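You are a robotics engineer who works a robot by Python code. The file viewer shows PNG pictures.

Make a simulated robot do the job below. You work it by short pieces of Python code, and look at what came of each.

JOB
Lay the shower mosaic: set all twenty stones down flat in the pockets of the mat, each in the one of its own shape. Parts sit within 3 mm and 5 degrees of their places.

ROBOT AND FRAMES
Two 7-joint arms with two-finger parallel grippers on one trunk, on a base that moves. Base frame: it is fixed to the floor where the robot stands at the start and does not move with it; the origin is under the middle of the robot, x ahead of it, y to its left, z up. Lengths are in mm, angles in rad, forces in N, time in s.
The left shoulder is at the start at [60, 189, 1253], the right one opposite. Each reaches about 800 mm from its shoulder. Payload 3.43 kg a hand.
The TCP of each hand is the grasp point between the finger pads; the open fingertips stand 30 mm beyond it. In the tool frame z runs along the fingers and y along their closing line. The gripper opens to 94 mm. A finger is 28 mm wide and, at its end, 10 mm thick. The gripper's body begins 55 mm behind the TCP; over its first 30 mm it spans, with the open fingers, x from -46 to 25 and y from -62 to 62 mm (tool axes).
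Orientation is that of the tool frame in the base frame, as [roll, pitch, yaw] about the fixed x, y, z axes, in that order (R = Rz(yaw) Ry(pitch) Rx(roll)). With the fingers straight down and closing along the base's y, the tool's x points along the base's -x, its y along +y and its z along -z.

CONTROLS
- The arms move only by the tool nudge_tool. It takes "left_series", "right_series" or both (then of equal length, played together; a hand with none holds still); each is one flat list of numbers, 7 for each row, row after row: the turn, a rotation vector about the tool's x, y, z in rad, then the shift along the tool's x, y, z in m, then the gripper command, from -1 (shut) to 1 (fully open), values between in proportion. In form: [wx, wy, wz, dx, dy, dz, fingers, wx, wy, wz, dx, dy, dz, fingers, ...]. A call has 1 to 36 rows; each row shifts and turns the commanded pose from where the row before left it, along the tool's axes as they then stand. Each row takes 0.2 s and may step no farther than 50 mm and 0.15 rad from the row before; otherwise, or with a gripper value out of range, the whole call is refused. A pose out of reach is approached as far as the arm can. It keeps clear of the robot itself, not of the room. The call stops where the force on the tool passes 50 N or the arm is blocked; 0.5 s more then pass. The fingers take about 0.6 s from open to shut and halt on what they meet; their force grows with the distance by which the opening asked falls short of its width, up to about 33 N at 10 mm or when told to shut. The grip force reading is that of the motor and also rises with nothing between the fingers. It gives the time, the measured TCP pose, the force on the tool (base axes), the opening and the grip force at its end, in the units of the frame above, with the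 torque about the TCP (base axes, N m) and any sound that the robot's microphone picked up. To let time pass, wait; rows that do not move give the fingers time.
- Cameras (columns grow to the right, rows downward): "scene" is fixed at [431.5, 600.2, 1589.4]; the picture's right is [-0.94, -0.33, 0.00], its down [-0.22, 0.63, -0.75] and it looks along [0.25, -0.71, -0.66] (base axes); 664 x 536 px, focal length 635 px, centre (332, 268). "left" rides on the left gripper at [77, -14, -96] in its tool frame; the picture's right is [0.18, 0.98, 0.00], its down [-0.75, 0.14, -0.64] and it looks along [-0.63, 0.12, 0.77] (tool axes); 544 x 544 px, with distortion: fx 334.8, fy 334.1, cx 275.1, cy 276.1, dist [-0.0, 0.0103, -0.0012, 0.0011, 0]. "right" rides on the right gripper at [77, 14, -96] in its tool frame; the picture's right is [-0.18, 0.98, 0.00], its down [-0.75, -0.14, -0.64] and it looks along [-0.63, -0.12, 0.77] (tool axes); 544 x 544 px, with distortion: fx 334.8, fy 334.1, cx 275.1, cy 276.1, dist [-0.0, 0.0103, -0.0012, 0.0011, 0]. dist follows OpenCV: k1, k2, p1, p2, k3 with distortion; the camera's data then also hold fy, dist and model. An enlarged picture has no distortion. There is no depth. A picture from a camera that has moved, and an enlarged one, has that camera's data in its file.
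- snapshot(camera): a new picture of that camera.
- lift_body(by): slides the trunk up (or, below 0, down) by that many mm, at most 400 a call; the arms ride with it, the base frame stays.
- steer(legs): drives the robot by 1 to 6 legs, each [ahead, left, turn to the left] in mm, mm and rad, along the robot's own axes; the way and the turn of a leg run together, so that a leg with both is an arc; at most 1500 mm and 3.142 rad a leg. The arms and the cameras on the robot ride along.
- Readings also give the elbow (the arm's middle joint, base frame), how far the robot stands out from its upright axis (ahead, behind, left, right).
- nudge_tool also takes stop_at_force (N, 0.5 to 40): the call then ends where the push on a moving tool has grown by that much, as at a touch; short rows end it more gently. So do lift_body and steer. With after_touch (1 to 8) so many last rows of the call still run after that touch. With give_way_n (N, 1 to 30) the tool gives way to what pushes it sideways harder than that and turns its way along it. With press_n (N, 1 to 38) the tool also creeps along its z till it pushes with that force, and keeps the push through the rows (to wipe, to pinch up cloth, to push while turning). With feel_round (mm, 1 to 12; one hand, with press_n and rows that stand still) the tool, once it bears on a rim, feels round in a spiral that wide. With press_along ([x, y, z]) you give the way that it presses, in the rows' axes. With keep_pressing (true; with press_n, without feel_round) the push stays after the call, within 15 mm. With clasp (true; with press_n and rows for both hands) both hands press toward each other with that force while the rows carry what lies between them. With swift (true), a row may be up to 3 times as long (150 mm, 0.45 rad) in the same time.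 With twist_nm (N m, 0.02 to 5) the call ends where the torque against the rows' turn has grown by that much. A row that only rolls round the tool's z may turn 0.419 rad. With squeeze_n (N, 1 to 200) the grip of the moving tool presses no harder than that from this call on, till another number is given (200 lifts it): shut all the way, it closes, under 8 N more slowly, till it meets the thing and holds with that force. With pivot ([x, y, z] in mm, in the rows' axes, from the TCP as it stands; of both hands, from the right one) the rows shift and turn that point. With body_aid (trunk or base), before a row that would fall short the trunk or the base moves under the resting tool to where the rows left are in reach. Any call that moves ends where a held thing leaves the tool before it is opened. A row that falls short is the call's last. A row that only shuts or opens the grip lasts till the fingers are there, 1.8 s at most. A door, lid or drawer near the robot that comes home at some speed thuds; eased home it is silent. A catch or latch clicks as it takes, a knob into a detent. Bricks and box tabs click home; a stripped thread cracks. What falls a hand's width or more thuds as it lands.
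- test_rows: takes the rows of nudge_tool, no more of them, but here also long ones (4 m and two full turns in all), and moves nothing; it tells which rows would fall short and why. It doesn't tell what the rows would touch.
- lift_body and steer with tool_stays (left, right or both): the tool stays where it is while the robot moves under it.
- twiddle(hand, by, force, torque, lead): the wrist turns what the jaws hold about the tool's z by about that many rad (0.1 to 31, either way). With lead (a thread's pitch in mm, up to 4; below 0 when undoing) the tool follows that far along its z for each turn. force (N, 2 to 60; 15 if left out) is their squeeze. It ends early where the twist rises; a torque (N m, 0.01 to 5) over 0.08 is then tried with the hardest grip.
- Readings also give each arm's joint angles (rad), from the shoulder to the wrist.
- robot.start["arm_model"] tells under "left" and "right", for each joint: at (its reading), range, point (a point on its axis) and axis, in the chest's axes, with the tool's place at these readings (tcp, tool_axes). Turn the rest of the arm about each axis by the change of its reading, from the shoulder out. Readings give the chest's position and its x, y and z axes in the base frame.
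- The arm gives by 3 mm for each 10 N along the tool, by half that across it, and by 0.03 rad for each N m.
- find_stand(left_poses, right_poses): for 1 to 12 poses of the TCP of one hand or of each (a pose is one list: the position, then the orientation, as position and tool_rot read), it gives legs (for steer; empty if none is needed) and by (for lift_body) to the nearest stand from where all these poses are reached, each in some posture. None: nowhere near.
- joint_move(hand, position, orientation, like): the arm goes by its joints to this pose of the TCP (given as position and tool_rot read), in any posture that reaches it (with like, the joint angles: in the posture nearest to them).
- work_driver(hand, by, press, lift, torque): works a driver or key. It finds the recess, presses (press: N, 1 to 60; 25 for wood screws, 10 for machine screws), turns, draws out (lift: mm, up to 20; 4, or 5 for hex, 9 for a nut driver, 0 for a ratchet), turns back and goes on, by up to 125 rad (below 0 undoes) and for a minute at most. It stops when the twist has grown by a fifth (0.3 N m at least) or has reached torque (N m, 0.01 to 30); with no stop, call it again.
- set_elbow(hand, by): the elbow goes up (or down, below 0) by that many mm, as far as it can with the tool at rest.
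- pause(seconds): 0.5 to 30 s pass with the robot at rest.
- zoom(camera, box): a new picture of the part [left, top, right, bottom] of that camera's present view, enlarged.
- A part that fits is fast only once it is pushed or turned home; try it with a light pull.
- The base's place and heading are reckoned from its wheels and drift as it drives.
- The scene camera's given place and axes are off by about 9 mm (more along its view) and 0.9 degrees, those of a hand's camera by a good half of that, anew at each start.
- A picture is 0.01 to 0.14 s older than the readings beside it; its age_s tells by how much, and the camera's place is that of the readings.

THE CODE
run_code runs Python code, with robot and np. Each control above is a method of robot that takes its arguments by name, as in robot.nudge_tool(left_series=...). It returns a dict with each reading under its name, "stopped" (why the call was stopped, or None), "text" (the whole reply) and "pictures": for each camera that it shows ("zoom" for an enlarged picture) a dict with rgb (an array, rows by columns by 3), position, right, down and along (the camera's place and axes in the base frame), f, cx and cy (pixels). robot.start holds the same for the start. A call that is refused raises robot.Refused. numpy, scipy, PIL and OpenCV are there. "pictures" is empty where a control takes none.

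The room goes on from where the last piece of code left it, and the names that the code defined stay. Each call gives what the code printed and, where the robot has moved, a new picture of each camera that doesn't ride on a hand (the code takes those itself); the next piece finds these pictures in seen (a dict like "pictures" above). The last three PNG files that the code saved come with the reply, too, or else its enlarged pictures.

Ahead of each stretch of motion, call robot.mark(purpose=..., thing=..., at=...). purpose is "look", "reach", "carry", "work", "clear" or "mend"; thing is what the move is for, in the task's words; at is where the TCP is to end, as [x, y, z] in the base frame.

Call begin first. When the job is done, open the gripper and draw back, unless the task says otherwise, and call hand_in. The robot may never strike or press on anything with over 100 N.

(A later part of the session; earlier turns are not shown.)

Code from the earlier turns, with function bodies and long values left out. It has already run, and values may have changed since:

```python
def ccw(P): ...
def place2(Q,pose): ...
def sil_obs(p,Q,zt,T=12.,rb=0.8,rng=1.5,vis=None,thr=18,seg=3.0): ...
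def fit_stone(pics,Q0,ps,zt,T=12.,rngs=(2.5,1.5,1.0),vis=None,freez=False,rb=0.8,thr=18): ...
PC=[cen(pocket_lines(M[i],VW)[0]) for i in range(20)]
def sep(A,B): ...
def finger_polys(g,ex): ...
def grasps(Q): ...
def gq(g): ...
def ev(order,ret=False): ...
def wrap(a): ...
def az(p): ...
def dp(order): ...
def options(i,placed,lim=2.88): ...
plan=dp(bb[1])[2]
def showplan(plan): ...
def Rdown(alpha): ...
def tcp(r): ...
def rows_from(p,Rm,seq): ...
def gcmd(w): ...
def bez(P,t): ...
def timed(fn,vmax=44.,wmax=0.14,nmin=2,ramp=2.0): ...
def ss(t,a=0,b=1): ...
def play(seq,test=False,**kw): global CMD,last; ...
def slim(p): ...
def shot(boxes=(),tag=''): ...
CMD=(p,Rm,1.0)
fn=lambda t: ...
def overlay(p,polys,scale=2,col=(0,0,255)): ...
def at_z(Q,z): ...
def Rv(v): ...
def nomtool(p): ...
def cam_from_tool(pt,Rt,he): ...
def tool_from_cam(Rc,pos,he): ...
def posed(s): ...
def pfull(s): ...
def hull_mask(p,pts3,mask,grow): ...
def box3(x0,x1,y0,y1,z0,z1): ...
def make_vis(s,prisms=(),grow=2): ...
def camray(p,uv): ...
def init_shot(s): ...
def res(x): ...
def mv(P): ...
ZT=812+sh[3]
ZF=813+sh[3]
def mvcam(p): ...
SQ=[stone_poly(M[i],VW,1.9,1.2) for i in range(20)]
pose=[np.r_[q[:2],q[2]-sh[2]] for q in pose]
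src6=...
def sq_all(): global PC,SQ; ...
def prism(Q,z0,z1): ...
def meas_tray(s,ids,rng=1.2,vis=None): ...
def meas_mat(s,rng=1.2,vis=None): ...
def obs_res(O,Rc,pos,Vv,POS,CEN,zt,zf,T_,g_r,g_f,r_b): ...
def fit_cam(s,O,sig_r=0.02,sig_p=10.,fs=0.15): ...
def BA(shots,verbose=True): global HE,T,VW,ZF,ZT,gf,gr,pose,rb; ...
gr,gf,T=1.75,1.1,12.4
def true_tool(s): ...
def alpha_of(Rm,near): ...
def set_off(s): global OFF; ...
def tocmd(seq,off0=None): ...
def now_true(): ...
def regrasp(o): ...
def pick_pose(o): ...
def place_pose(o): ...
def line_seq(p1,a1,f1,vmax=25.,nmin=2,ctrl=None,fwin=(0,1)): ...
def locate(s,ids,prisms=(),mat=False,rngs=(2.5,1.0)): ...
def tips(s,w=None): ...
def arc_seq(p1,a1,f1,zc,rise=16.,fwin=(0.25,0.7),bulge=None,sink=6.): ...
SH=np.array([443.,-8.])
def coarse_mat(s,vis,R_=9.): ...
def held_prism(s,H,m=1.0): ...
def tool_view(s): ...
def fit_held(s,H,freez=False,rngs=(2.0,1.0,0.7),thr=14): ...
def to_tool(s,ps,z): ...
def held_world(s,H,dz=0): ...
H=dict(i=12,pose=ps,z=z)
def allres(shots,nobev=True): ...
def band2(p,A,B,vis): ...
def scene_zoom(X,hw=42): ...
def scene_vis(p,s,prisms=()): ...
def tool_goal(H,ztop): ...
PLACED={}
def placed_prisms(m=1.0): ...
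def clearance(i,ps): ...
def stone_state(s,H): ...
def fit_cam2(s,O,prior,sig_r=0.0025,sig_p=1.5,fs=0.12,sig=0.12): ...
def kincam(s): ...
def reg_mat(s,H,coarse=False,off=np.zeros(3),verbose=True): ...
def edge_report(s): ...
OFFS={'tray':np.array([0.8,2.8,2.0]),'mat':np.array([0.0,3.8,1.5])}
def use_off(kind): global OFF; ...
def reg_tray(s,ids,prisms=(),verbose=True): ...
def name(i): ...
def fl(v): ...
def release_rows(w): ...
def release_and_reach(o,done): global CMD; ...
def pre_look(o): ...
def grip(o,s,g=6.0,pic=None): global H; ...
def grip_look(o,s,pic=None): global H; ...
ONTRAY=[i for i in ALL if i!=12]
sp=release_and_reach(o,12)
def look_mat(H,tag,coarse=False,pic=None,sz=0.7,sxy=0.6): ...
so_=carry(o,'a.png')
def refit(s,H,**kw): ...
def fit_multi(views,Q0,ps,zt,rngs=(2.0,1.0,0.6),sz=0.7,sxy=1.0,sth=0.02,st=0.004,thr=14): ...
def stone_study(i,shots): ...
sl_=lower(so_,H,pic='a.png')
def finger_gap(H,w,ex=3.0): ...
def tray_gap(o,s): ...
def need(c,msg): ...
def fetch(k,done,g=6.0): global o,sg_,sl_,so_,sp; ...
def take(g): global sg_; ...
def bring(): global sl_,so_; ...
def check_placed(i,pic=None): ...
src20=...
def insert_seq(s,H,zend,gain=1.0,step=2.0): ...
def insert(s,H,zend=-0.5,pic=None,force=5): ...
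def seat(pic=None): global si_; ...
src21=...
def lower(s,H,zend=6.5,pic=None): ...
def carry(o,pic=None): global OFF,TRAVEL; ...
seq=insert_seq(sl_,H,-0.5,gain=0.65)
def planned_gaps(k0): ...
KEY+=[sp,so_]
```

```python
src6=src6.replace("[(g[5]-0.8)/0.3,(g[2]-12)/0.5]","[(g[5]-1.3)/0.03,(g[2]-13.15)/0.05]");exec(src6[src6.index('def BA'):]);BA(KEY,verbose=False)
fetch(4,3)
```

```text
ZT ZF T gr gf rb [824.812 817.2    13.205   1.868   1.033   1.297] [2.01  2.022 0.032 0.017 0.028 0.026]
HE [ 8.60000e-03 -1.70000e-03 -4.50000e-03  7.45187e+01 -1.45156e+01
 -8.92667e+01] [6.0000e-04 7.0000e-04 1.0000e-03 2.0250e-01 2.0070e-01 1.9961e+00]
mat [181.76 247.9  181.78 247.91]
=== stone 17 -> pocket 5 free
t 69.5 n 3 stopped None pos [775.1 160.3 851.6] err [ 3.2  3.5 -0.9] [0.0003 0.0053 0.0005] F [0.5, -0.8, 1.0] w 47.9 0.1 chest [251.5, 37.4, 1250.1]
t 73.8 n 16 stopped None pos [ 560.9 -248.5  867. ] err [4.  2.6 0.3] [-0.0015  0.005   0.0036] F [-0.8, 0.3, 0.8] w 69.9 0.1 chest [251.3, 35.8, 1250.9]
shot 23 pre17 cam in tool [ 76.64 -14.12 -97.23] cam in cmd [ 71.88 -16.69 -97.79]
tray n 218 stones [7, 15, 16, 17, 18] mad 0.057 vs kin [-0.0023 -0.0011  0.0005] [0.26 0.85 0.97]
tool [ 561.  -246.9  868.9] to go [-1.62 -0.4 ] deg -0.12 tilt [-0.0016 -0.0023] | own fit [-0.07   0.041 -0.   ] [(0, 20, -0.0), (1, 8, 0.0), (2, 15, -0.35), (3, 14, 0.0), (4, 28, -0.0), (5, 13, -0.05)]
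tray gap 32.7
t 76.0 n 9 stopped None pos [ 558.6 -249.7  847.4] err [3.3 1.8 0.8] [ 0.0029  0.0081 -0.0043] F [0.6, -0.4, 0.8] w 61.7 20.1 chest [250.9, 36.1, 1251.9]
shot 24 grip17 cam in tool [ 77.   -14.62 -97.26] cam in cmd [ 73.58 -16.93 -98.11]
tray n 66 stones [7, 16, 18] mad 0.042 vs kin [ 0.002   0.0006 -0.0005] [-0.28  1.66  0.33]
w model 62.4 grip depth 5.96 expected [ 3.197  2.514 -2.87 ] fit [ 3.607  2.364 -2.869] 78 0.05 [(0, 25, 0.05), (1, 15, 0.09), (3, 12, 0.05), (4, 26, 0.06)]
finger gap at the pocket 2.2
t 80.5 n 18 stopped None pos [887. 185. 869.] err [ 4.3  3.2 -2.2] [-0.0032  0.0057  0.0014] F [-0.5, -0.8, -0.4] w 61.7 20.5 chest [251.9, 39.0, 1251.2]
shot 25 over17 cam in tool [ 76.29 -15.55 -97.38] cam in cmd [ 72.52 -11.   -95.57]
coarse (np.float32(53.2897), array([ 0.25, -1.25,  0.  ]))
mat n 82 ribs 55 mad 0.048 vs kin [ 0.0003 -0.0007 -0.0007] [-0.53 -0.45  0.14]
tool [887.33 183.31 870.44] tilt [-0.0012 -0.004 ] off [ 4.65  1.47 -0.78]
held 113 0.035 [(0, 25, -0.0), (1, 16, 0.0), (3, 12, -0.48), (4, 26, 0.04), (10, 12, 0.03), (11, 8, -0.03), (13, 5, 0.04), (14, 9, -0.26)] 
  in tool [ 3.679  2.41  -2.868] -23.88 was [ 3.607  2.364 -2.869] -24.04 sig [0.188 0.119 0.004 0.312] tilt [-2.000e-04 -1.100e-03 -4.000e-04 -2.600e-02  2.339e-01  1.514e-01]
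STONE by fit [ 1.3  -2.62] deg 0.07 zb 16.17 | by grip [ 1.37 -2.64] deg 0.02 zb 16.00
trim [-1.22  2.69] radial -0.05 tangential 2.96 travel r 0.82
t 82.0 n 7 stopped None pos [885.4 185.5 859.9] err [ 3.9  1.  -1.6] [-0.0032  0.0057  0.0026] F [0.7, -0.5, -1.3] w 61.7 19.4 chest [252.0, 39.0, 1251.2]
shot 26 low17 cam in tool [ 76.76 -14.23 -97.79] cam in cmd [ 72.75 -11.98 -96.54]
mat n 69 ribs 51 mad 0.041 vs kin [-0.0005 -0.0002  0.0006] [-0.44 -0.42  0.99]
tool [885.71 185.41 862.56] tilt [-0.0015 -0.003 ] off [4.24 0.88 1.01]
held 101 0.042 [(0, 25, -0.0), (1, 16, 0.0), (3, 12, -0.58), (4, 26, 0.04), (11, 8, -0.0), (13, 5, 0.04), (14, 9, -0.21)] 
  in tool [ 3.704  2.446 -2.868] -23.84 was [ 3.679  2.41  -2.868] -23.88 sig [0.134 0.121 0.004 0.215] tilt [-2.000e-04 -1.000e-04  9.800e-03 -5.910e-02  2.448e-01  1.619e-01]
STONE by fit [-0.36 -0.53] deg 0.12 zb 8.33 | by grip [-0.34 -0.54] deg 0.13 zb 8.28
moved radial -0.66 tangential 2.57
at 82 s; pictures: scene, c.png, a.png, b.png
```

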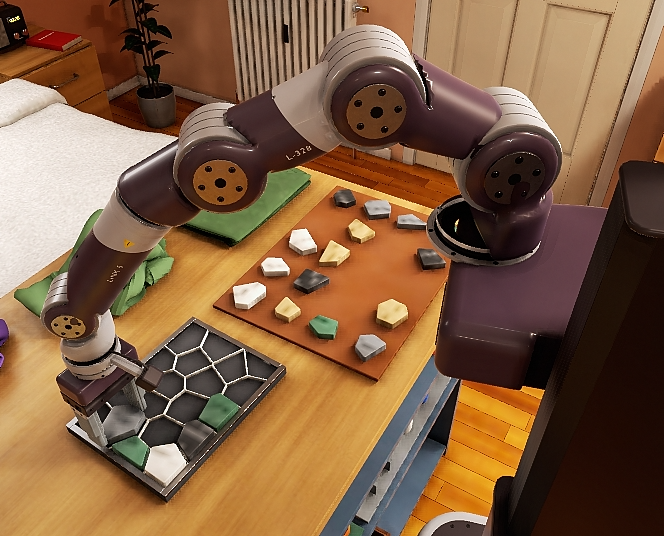

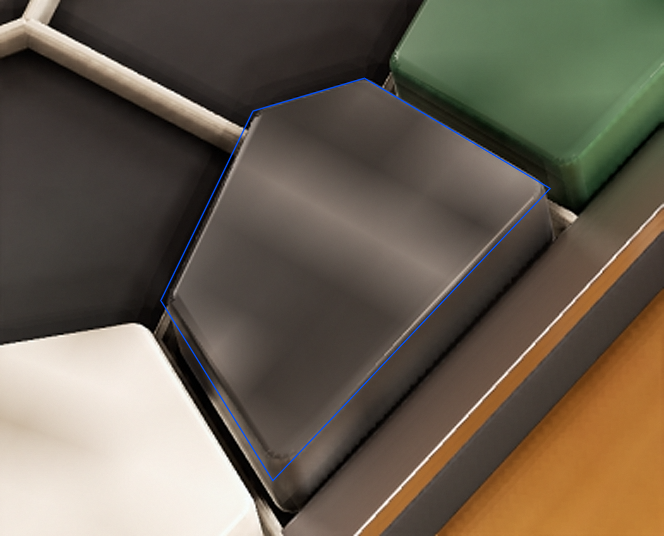

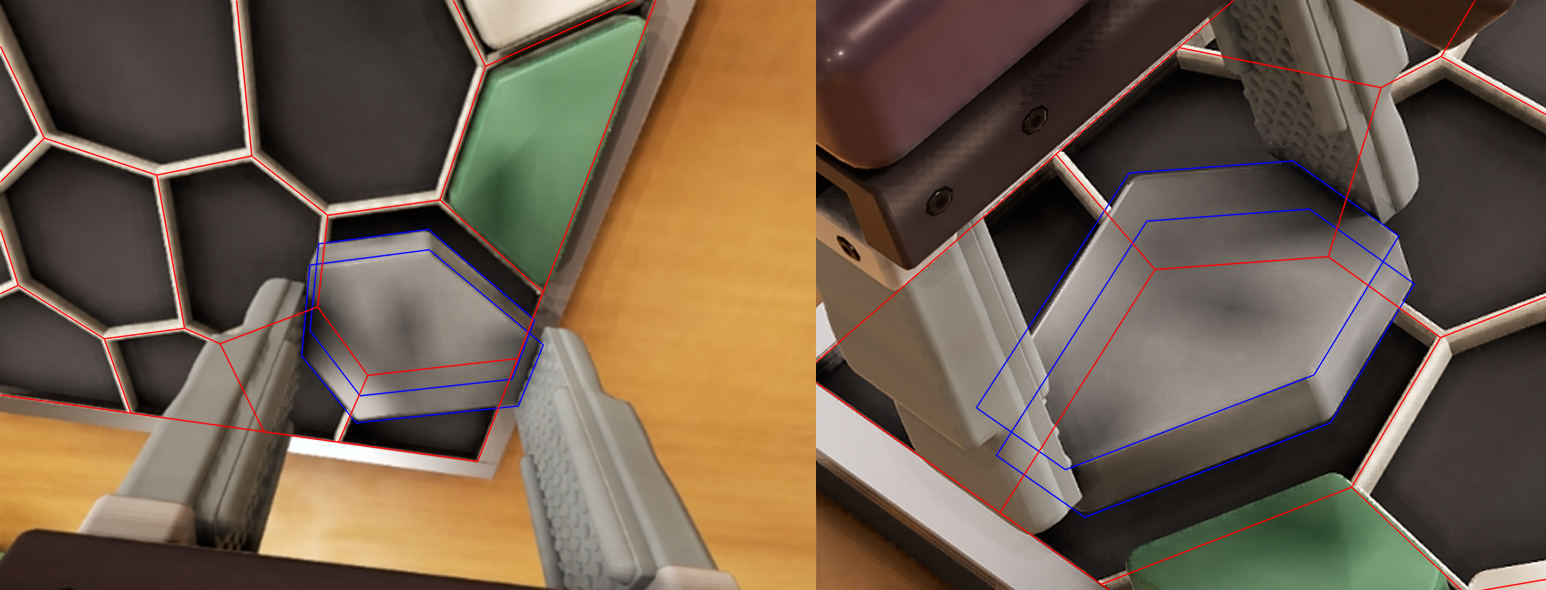

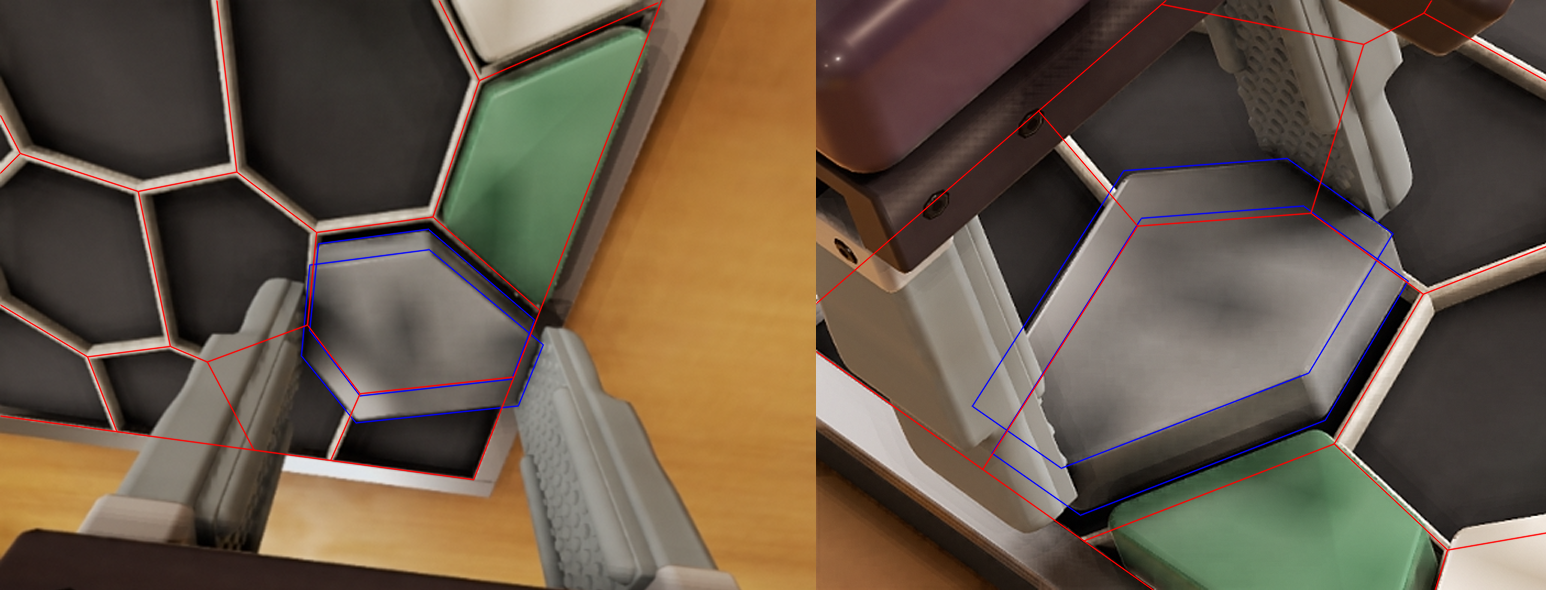

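```python
src21=src21.replace("ZF+T+5.5+T","ZF+T+7+T").replace("T+5.5]","T+7]");exec(src21)
seat();fetch(5,17)
```

```text
from [-0.34 -0.54] deg 0.13 zb 8.28
t 83.8 n 7 stopped None pos [883.6 188.5 852.8] err [1.9 3.5 0. ] [ 0.0018  0.0043 -0.0006] F [-0.6, 0.4, 2.8] w 61.7 20.2 chest [251.1, 36.6, 1251.7]
shot 27 in17 cam in tool [ 75.52 -14.92 -97.86] cam in cmd [ 74.26 -11.01 -98.23]
mat n 70 ribs 51 mad 0.042 vs kin [-0.0015  0.0008  0.0048] [ 0.36 -1.3   0.25]
tool [885.81 186.74 854.86] tilt [ 0.0005 -0.0002] off [4.07 1.78 2.1 ]
held 90 0.064 [(0, 15, 0.54), (1, 16, -0.03), (3, 12, -0.55), (4, 26, 0.01), (11, 7, -0.07), (13, 5, 0.04), (14, 9, -0.33)] 
  in tool [ 3.689  2.325 -2.868] -23.83 was [ 3.679  2.41  -2.868] -23.88 sig [0.107 0.122 0.005 0.16 ] tilt [-0.0016  0.0002  0.0521 -0.1623 -0.042   0.1752]
STONE by fit [-0.16  0.98] deg 0.15 zb 0.62 | by grip [-0.17  0.89] deg 0.16 zb 0.58
=== stone 18 -> pocket 0 free
t 84.8 n 3 stopped None pos [884.2 187.4 851.1] err [ 2.5  2.4 -1.7] [ 0.0027  0.004  -0.0016] F [0.0, 0.3, 0.0] w 67.9 0.1 chest [251.6, 36.7, 1251.6]
t 89.4 n 19 stopped None pos [ 550.  -328.3  867.4] err [2.6 2.7 1.3] [0.0018 0.0037 0.0017] F [-0.8, -0.3, -0.7] w 57.8 0.0 chest [250.5, 35.3, 1251.0]
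shot 28 pre18 cam in tool [ 76.4  -11.86 -97.21] cam in cmd [ 72.9  -10.27 -98.68]
tray n 195 stones [9, 14, 15, 16, 18, 19] mad 0.095 vs kin [-0.0011 -0.0001 -0.001 ] [-0.21 -0.94 -0.27]
tool [ 550.3 -326.5  868.3] to go [ 0.38 -0.48] deg 0.11 tilt [0.0028 0.001 ] | own fit [-0.066  0.078 -0.   ] [(0, 15, 0.05), (1, 18, 0.1), (2, 30, 0.0), (3, 24, 0.0)]
tray gap 23.7
t 91.9 n 9 stopped None pos [ 549.9 -329.9  847.8] err [2.1 1.6 1.2] [ 0.0037  0.0042 -0.0002] F [0.0, -0.1, 0.2] w 48.8 19.1 chest [250.5, 35.3, 1251.0]
shot 29 grip18 cam in tool [ 75.49 -14.57 -98.24] cam in cmd [ 72.75 -14.01 -99.6 ]
tray n 72 stones [9, 14, 16, 19] mad 0.270 vs kin [ 0.0025 -0.0001 -0.0018] [ 0.21  1.09 -0.72]
w model 49.8 grip depth 5.46 expected [11.454 -0.294 -2.665] fit [11.638  0.932 -2.679] 63 0.008 [(0, 21, -0.0), (2, 28, -0.0), (3, 14, 0.01)]
finger gap at the pocket 8.0
t 96.8 n 20 stopped None pos [935.5 178.3 874.4] err [ 2.3  1.9 -0.2] [-0.0011  0.0052 -0.0029] F [-0.5, -0.9, -1.0] w 48.8 19.1 chest [252.7, 37.3, 1250.1]
shot 30 over18 cam in tool [ 75.42 -16.08 -98.62] cam in cmd [ 73.89 -12.85 -98.79]
coarse (np.float32(58.804188), array([ 0.25, -3.5 ,  0.  ]))
mat n 46 ribs 35 mad 0.024 vs kin [ 0.0006 -0.0003  0.0008] [ 0.6   1.12 -0.92]
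tool [937.26 177.4  875.97] tilt [-0.0009  0.0006] off [4.01 0.98 1.39]
held 98 0.039 [(0, 21, -0.01), (2, 30, -0.09), (3, 13, -0.02), (10, 14, -0.02), (12, 10, -0.24), (13, 10, 0.01)] 
  in tool [11.448  1.1   -2.679] -24.98 was [11.638  0.932 -2.679] -24.54 sig [0.197 0.108 0.004 0.342] tilt [ 0.0002  0.0006 -0.0372  0.0411 -0.1309 -0.018 ]
STONE by fit [ 0.15 -1.92] deg -0.22 zb 20.59 | by grip [ 0.05 -1.67] deg -0.23 zb 21.03
trim [-0.12  1.95] radial 0.57 tangential 1.87 travel r 0.85
t 98.3 n 7 stopped None pos [935.9 180.8 860. ] err [ 2.8  2.4 -0.5] [-0.      0.0046  0.0023] F [0.3, 0.7, -1.2] w 48.8 19.1 chest [252.8, 37.3, 1250.1]
shot 31 low18 cam in tool [ 74.98 -15.11 -97.73] cam in cmd [ 73.13 -11.67 -97.58]
mat n 40 ribs 31 mad 0.022 vs kin [-0.0004 -0.0004 -0.0008] [0.01 0.14 0.8 ]
tool [937.69 179.42 862.27] tilt [-0.0026 -0.0002] off [4.57 1.05 1.79]
held 86 0.03 [(0, 21, -0.01), (2, 28, 0.01), (3, 17, 0.0), (12, 10, -0.02), (13, 10, 0.02)] 
  in tool [11.53   0.807 -2.677] -25.17 was [11.448  1.1   -2.679] -24.98 sig [0.134 0.104 0.004 0.223] tilt [-0.0008  0.0002 -0.0003 -0.0395  0.1277 -0.0647]
STONE by fit [0.57 0.29] deg 0.40 zb 6.72 | by grip [ 0.48 -0.01] deg 0.28 zb 6.92
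moved radial 1.12 tangential 1.74
at 98 s; pictures: scene, c.png, a.png, b.png
```

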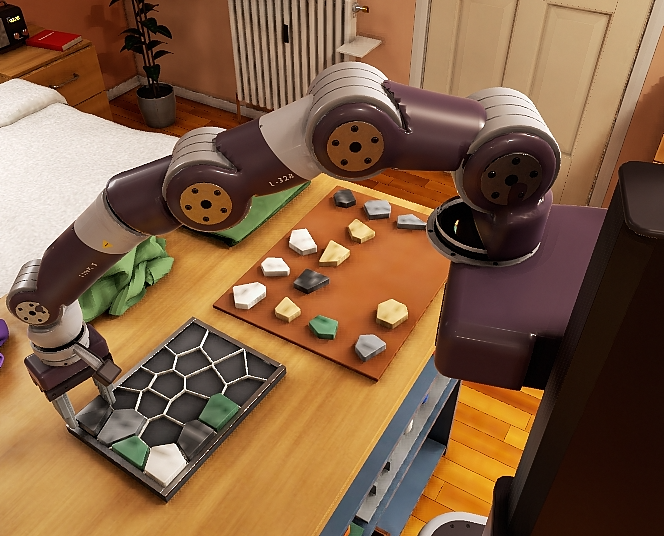

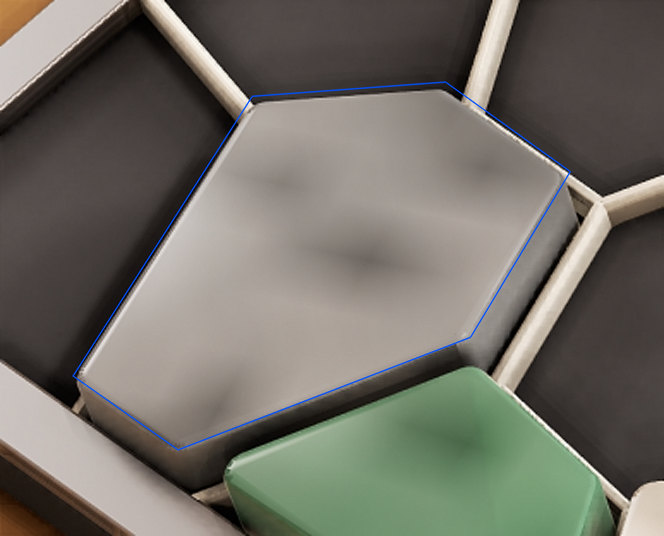

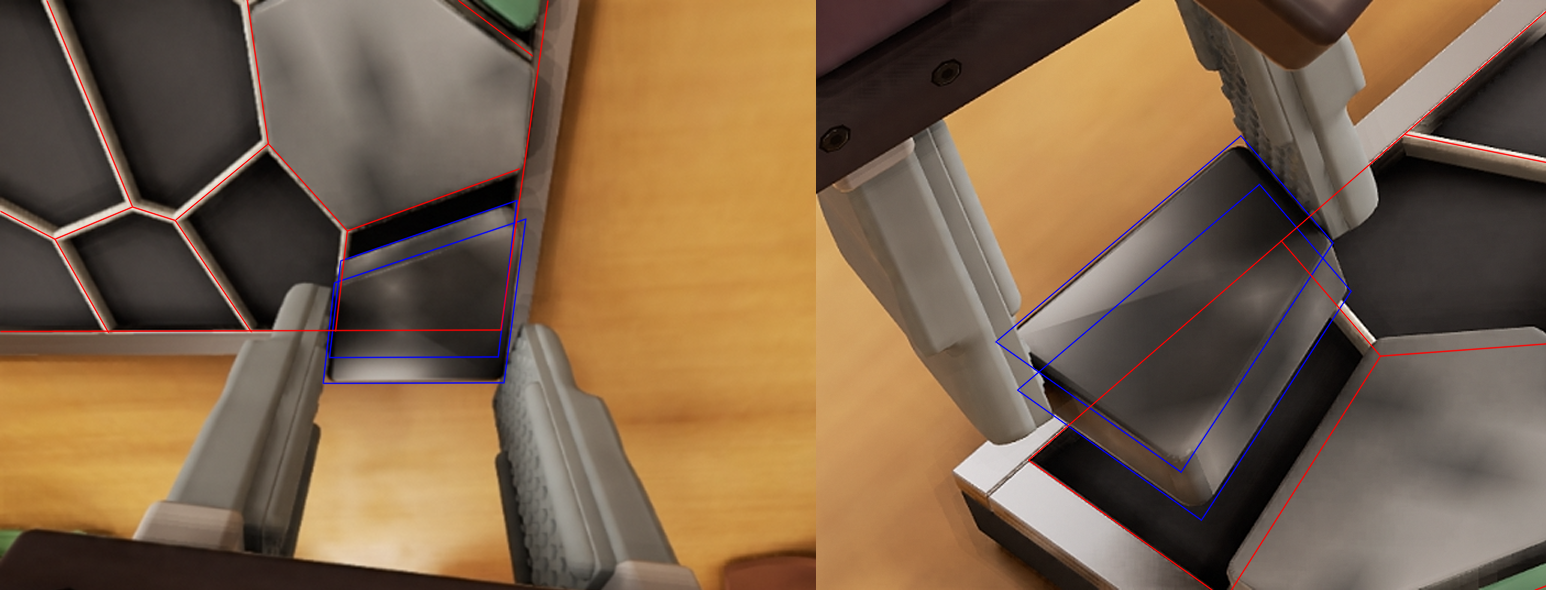

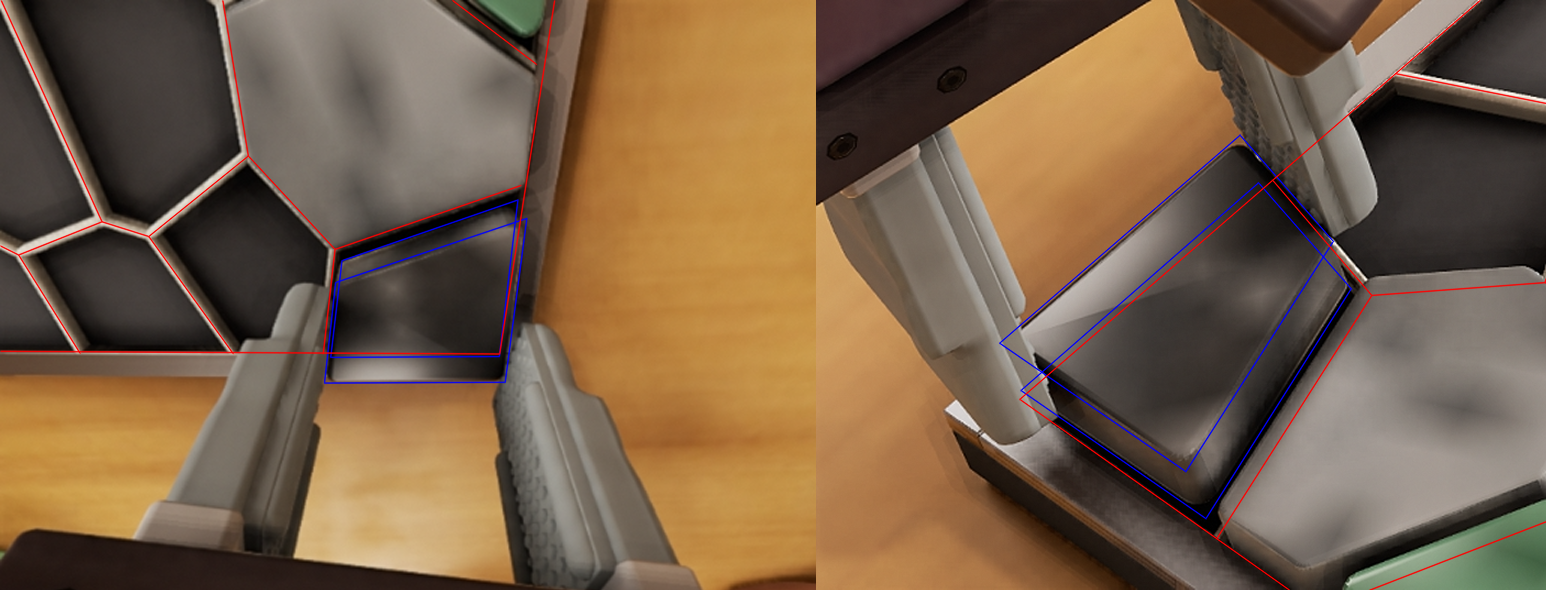

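```python
src20=src20.replace("gain=0.8 if np.linalg.norm(d)>0.4 or abs(th)>0.008 else 0.0","gain=(0.7 if np.linalg.norm(d)>1.0 else 0.5) if np.linalg.norm(d)>0.4 or abs(th)>0.008 else 0.0");exec(src20)
seat();KEY+=[sp,so_];fetch(6,18)
```

```text
from [ 0.48 -0.01] deg 0.28 zb 6.92
t 99.7 n 6 stopped None pos [935.9 180.8 854. ] err [3.  2.5 0.9] [0.0009 0.002  0.0047] F [0.1, -0.9, 0.7] w 48.8 19.1 chest [252.5, 37.2, 1250.2]
shot 32 in18 cam in tool [ 77.82 -14.18 -98.51] cam in cmd [ 75.92 -10.99 -99.61]
mat n 39 ribs 30 mad 0.018 vs kin [ 0.0005 -0.0003  0.0011] [ 1.32 -1.63 -1.15]
tool [936.73 179.55 855.04] tilt [-0.0011 -0.0004] off [3.85 1.2  1.98]
held 81 0.043 [(0, 18, -0.09), (2, 28, -0.01), (3, 16, 0.05), (12, 10, 0.01), (13, 9, -0.01)] 
  in tool [11.335  0.857 -2.677] -24.89 was [11.448  1.1   -2.679] -24.98 sig [0.106 0.087 0.004 0.163] tilt [ 0.0003 -0.0005  0.0195 -0.0066 -0.0149  0.0512]
STONE by fit [-0.2   0.29] deg 0.34 zb -0.24 | by grip [-0.43  0.12] deg 0.22 zb -0.33
=== stone 5 -> pocket 2 free
t 100.7 n 3 stopped None pos [934.1 180.5 853.5] err [1.2 2.2 0.4] [ 0.0004  0.0055 -0.0023] F [0.3, -0.6, 0.4] w 55.0 0.0 chest [252.6, 37.4, 1250.1]
t 104.3 n 13 stopped None pos [ 748.9 -117.8  865.5] err [ 4.   1.2 -0.4] [0.0016 0.0071 0.0021] F [0.0, -0.6, 0.1] w 44.7 0.1 chest [251.4, 36.9, 1251.1]
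shot 33 pre5 cam in tool [ 76.62 -13.78 -97.  ] cam in cmd [ 73.2  -10.56 -97.18]
tray n 208 stones [0, 2, 5, 6, 7, 10] mad 0.056 vs kin [ 0.0005 -0.0003  0.0003] [-1.31  0.44  0.78]
tool [ 748.8 -117.2  867.3] to go [-0.8   2.43] deg -0.11 tilt [-0.0024 -0.0006] | own fit [0.037 0.029 0.001] [(0, 4, -0.1), (1, 14, 0.0), (2, 16, -0.0), (3, 26, -0.0), (4, 20, -0.0)]
tray gap 22.4
t 106.7 n 9 stopped None pos [ 747.1 -114.1  848.3] err [3.  2.5 0.9] [ 0.0012  0.0085 -0.005 ] F [1.4, -0.1, 0.5] w 35.7 19.1 chest [251.5, 36.9, 1251.1]
shot 34 grip5 cam in tool [ 77.15 -13.51 -96.01] cam in cmd [ 75.27  -9.1  -97.56]
tray n 92 stones [0, 2, 6, 7, 10] mad 0.084 vs kin [-0.0004 -0.0004  0.001 ] [ 0.07 -0.92  0.97]
w model 36.9 grip depth 5.48 expected [-0.261  2.572  1.842] fit [-0.268  2.232  1.83 ] 42 0.046 [(1, 8, 0.01), (2, 16, -0.02), (4, 18, -0.45)]
finger gap at the pocket 32.6
t 110.6 n 18 stopped None pos [903.6 103.4 875.3] err [3.2 4.7 1.2] [-0.0014  0.0025  0.0005] F [-0.4, 0.0, -1.5] w 35.7 19.4 chest [251.5, 36.0, 1249.7]
shot 35 over5 cam in tool [ 78.33 -14.92 -96.38] cam in cmd [ 72.72 -17.08 -97.64]
coarse (np.float32(57.727417), array([-1.25, -1.25,  0.  ]))
mat n 78 ribs 69 mad 0.045 vs kin [-0.0007  0.0002  0.002 ] [0.3  1.   0.35]
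tool [903.66 103.46 875.92] tilt [ 0.0018 -0.0002] off [3.3  4.79 1.77]
held 52 0.005 [(1, 8, -0.02), (2, 16, 0.0), (4, 18, 0.0), (13, 1, -0.74), (14, 9, -0.01)] 
  in tool [-0.338  2.264  1.831] -24.69 was [-0.268  2.232  1.83 ] -24.52 sig [0.119 0.115 0.005 0.179] tilt [ 2.000e-04  1.000e-04  1.068e-01 -1.490e-02  3.790e-02 -8.200e-03]
STONE by fit [-0.58  3.  ] deg 0.13 zb 20.83 | by grip [-0.6   2.94] deg 0.11 zb 21.00
trim [ 0.42 -2.  ] radial -0.07 tangential -2.04 travel r 0.76
t 112.1 n 7 stopped None pos [904.9 100.5 859.3] err [ 4.1  3.8 -0.5] [-0.0009  0.0044  0.0027] F [0.3, -0.3, 0.1] w 35.7 18.7 chest [251.6, 36.2, 1249.7]
shot 36 low5 cam in tool [ 77.06 -15.22 -98.41] cam in cmd [ 72.06 -18.82 -97.96]
mat n 60 ribs 51 mad 0.030 vs kin [-0.0017  0.0004 -0.0004] [-1.49  0.44 -0.17]
tool [904.07 100.99 861.31] tilt [ 0.0016 -0.0014] off [3.3  4.32 1.49]
held 51 0.011 [(1, 8, 0.0), (2, 16, 0.03), (4, 18, -0.0), (14, 9, 0.02)] 
  in tool [-0.41   2.294  1.83 ] -24.82 was [-0.338  2.264  1.831] -24.69 sig [0.117 0.102 0.005 0.155] tilt [ 0.0006  0.0003  0.1339  0.0298  0.0079 -0.0825]
STONE by fit [-0.12  0.56] deg 0.02 zb 6.08 | by grip [-0.15  0.48] deg 0.05 zb 6.22
moved radial -0.18 tangential -2.50
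at 112 s; pictures: scene, c.png, a.png, b.png
```

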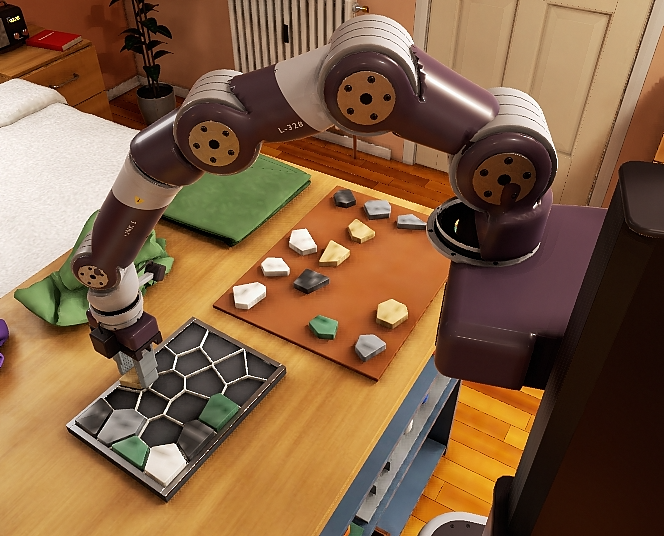

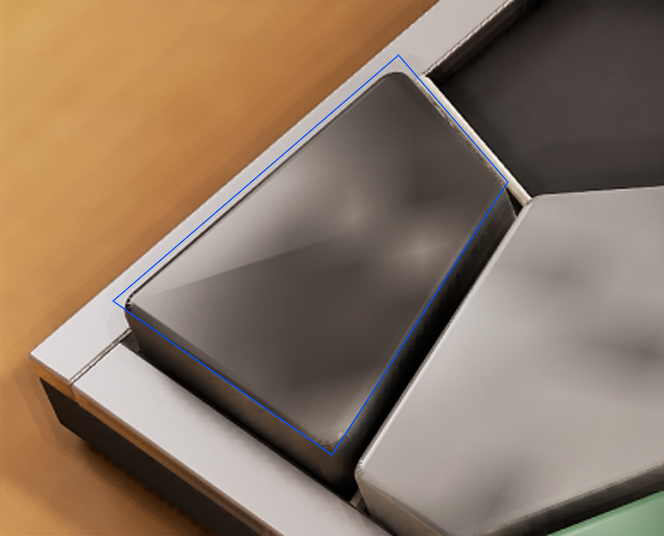

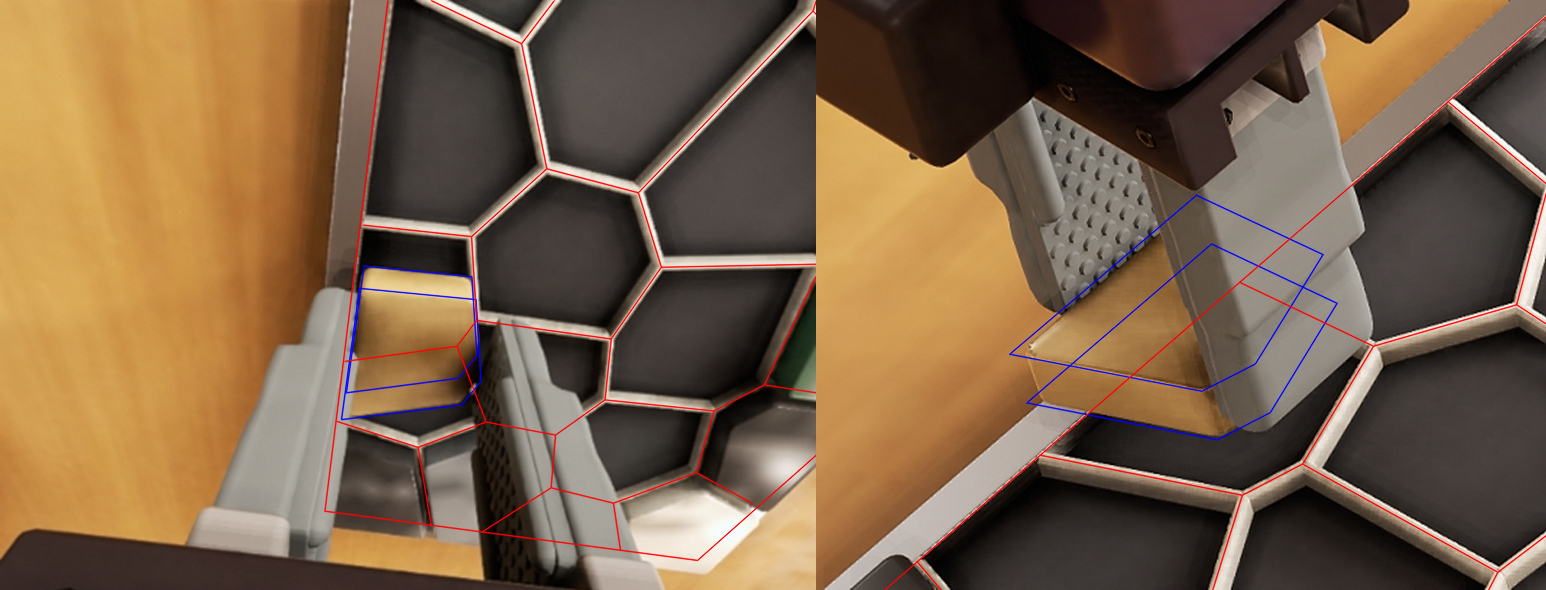

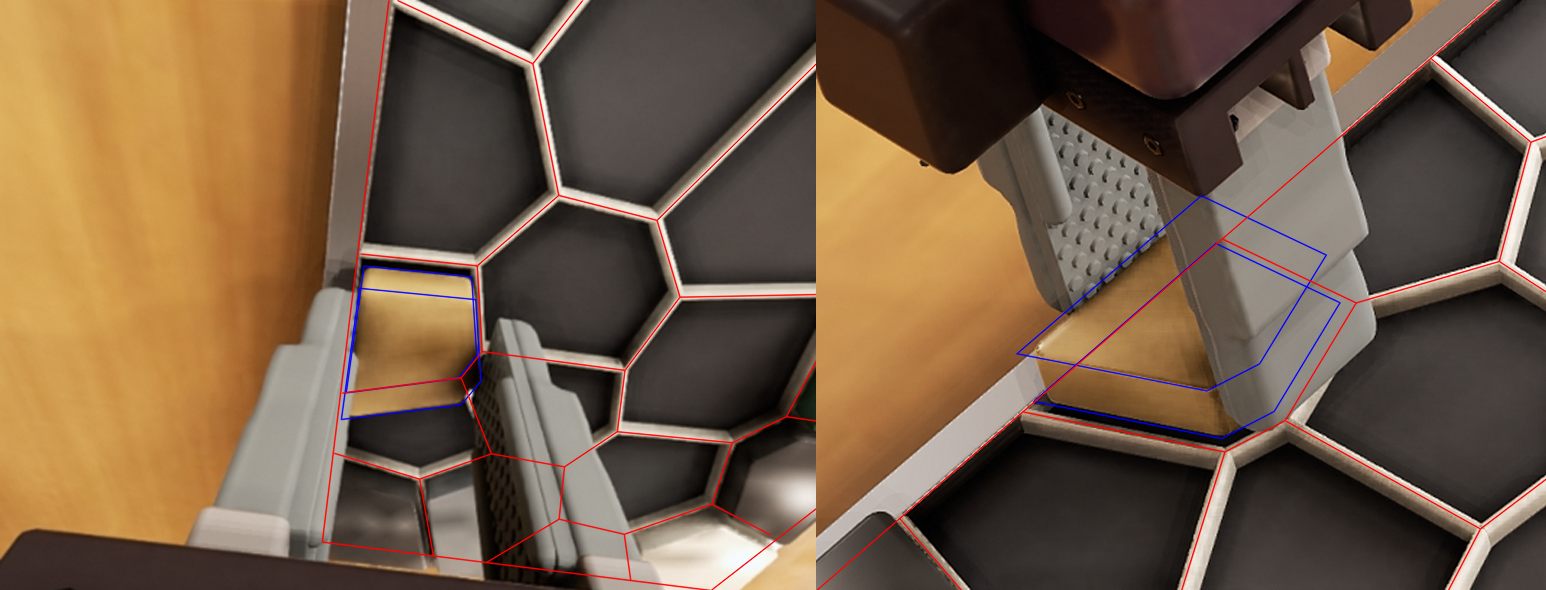

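```python
seat();KEY+=[sp,so_];BA(KEY,verbose=False)
o_=plan[7];use_off('tray');xy,al,w=pick_pose(o_);print(xy,np.linalg.norm(xy-SH))
seq=tocmd(arc_seq(np.r_[xy,ZT+30+13],al,gcmd(w+7.5),888));print(play(seq,test=True))
pg,ag=place_pose(o_)
print(play(tocmd([(np.r_[now_true()[0][:2],888],now_true()[1],0),(np.r_[xy+[60,40],888],al+0.3,0),(np.r_[xy,875],al,0),(np.r_[xy,ZT+22],al,0),(np.r_[xy,885],al,0),(np.r_[xy+[40,20],892],al-0.4,0),(np.r_[xy+[130,60],892],al-1.3,0),(np.r_[pg,880],ag,0)]),test=True))
```

```text
from [-0.15  0.48] deg 0.05 zb 6.22
t 113.5 n 6 stopped None pos [903.4  99.7 852.9] err [ 2.6  3.3 -0.2] [-0.0014  0.0025  0.0032] F [0.0, -1.9, 3.3] w 35.7 19.2 chest [251.0, 35.8, 1249.8]
shot 37 in5 cam in tool [ 77.61 -16.08 -99.17] cam in cmd [ 73.54 -18.14 -99.08]
mat n 64 ribs 57 mad 0.047 vs kin [-0.0026  0.0005  0.0011] [-0.85  1.27 -0.34]
tool [903.81 100.32 855.54] tilt [ 0.0023 -0.0013] off [2.96 3.89 2.44]
held 53 0.042 [(1, 8, 0.03), (2, 16, -0.12), (4, 18, -0.03), (13, 1, -0.42), (14, 10, 0.01)] 
  in tool [-0.559  2.032  1.832] -24.76 was [-0.338  2.264  1.831] -24.69 sig [0.1   0.091 0.005 0.129] tilt [-0.0006 -0.0007 -0.0846  0.0013  0.0694 -0.085 ]
STONE by fit [-0.59  0.11] deg 0.08 zb 0.38 | by grip [-0.39 -0.18] deg 0.02 zb 0.45
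ZT ZF T gr gf rb [824.869 817.427  13.198   1.856   1.03    1.299] [2.006 2.016 0.031 0.015 0.026 0.025]
HE [ 8.50000e-03 -1.70000e-03 -4.10000e-03  7.46315e+01 -1.44999e+01
 -8.92567e+01] [5.0000e-04 6.0000e-04 9.0000e-04 1.7430e-01 1.7280e-01 1.9959e+00]
mat [181.51 247.59 181.52 247.6 ]
[593.04648939 -83.14905616] 167.8133773559925
every row is in reach
every row is in reach
at 114 s; pictures: scene, 500_zoom.png, 501_zoom.png, 502_zoom.png
```

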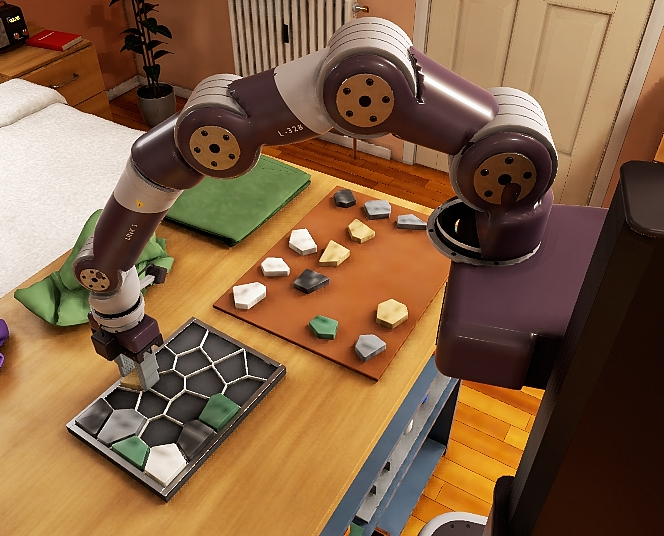

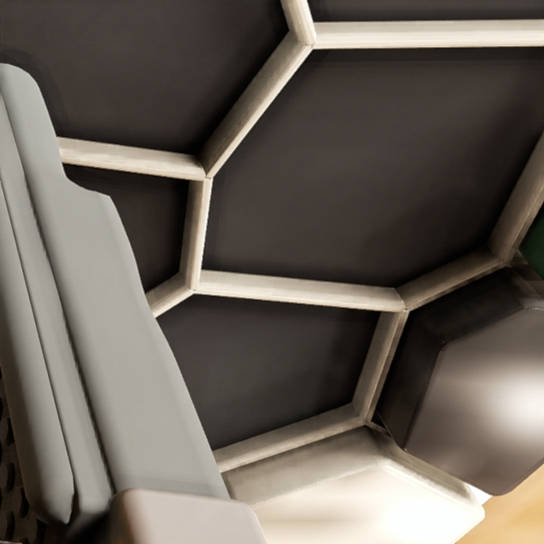

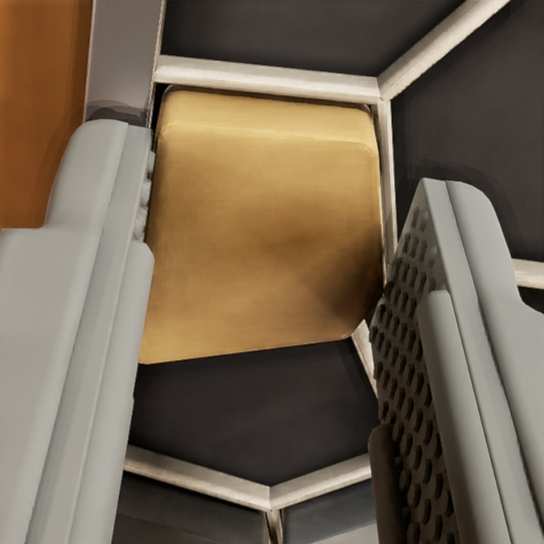

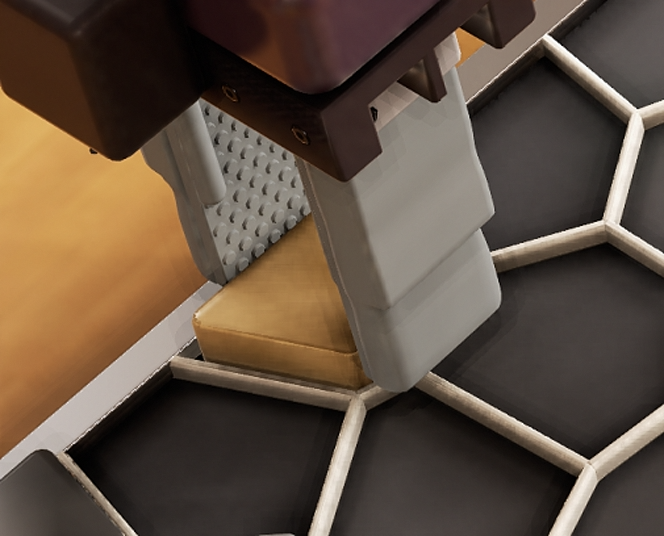

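```python
fetch(7,5)
```

```text
=== stone 15 -> pocket 3 free
t 115.0 n 3 stopped None pos [903.   99.7 851.8] err [ 2.2  3.3 -1.3] [-0.0028  0.0049  0.0032] F [0.2, 0.2, 0.0] w 41.7 0.0 chest [251.5, 36.1, 1249.7]
t 117.8 n 13 stopped None pos [591.8 -84.6 867. ] err [2.3 1.5 0.8] [-0.003   0.0083  0.0015] F [0.8, -0.4, 0.0] w 49.8 0.1 chest [251.2, 36.3, 1251.9]
shot 38 pre15 cam in tool [ 76.44 -13.67 -98.33] cam in cmd [ 73.19 -15.39 -99.6 ]
tray n 143 stones [10, 15, 16] mad 0.043 vs kin [ 0.002  0.001 -0.001] [0.08 0.91 0.02]
tool [591.5 -82.1 869.5] to go [ 1.58 -1.07] deg -0.01 tilt [-0.0042  0.0017] | own fit [-0.003 -0.049 -0.001] [(0, 12, 0.05), (1, 14, -0.0), (2, 16, 0.05), (3, 31, 0.0), (4, 16, 0.0)]
tray gap 19.7
t 119.9 n 9 stopped None pos [593.7 -85.  846.2] err [2.6 2.2 0.6] [-0.0002  0.0089 -0.0004] F [-0.7, 1.3, 2.0] w 41.1 20.3 chest [250.2, 36.3, 1252.9]
shot 39 grip15 cam in tool [ 75.47 -14.22 -97.92] cam in cmd [ 71.72 -15.89 -98.8 ]
tray n 50 stones [10, 16] mad 0.026 vs kin [ 0.0003 -0.0015  0.001 ] [ 0.3  -0.13  0.55]
w model 42.3 grip depth 6.27 expected [ 0.694 -4.754 -1.306] fit [ 0.892 -2.632 -1.306] 56 0.045 [(0, 10, 0.04), (1, 10, -0.06), (2, 16, 0.05), (3, 4, -0.06), (4, 16, 0.0)]
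finger gap at the pocket 14.4
t 125.1 n 25 stopped None pos [888.7  56.3 873.2] err [1.9 3.7 0. ] [ 0.0013  0.005  -0.0002] F [-1.0, -0.3, -0.9] w 41.1 19.9 chest [251.8, 37.0, 1252.4]
shot 40 over15 cam in tool [ 75.04 -13.4  -97.33] cam in cmd [ 79.1  -11.98 -97.41]
coarse (np.float32(55.016247), array([-2.  ,  0.25,  0.  ]))
mat n 123 ribs 94 mad 0.043 vs kin [ 0.0008 -0.0028  0.0004] [-0.27 -0.38  1.06]
tool [889.39  53.39 875.45] tilt [0.0001 0.0022] off [2.62 0.77 2.27]
held 68 0.037 [(0, 10, 0.01), (1, 10, -0.1), (2, 16, 0.07), (3, 4, 0.01), (4, 16, 0.01), (10, 3, 0.06), (13, 1, 0.02), (14, 8, -0.04)] 
  in tool [ 0.571 -2.678 -1.307] -24.38 was [ 0.892 -2.632 -1.306] -23.73 sig [0.057 0.182 0.003 0.271] tilt [ 0.0007 -0.0019  0.1226  0.0388  0.1785 -0.0077]
STONE by fit [-1.05 -2.82] deg -0.03 zb 20.44 | by grip [-1.01 -2.47] deg 0.04 zb 21.09
trim [1.05 2.79] radial 1.42 tangential 2.62 travel r 0.95
t 126.6 n 7 stopped None pos [891.3  58.  858.8] err [ 3.5  2.6 -0.4] [0.0013 0.005  0.0013] F [0.4, 0.2, -0.1] w 41.1 20.3 chest [251.9, 37.1, 1252.4]
shot 41 low15 cam in tool [ 76.2  -14.81 -99.22] cam in cmd [ 79.59 -11.71 -98.85]
mat n 86 ribs 60 mad 0.050 vs kin [-0.0003 -0.0029  0.0018] [-0.15 -0.62 -1.  ]
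tool [891.08  56.36 860.88] tilt [0.0001 0.0024] off [3.26 0.96 1.65]
held 60 0.023 [(0, 10, 0.01), (1, 10, -0.11), (2, 16, 0.1), (3, 4, -0.0), (4, 16, 0.01), (10, 3, 0.03), (13, 1, -0.41)] 
  in tool [ 0.563 -2.703 -1.307] -24.43 was [ 0.571 -2.678 -1.307] -24.38 sig [0.057 0.146 0.003 0.214] tilt [-0.0003 -0.0019  0.1333 -0.0022  0.104  -0.0634]
STONE by fit [0.65 0.15] deg 0.08 zb 5.82 | by grip [0.63 0.2 ] deg 0.09 zb 5.87
moved radial 2.07 tangential 2.72
at 127 s; pictures: scene, c.png, a.png, b.png
```

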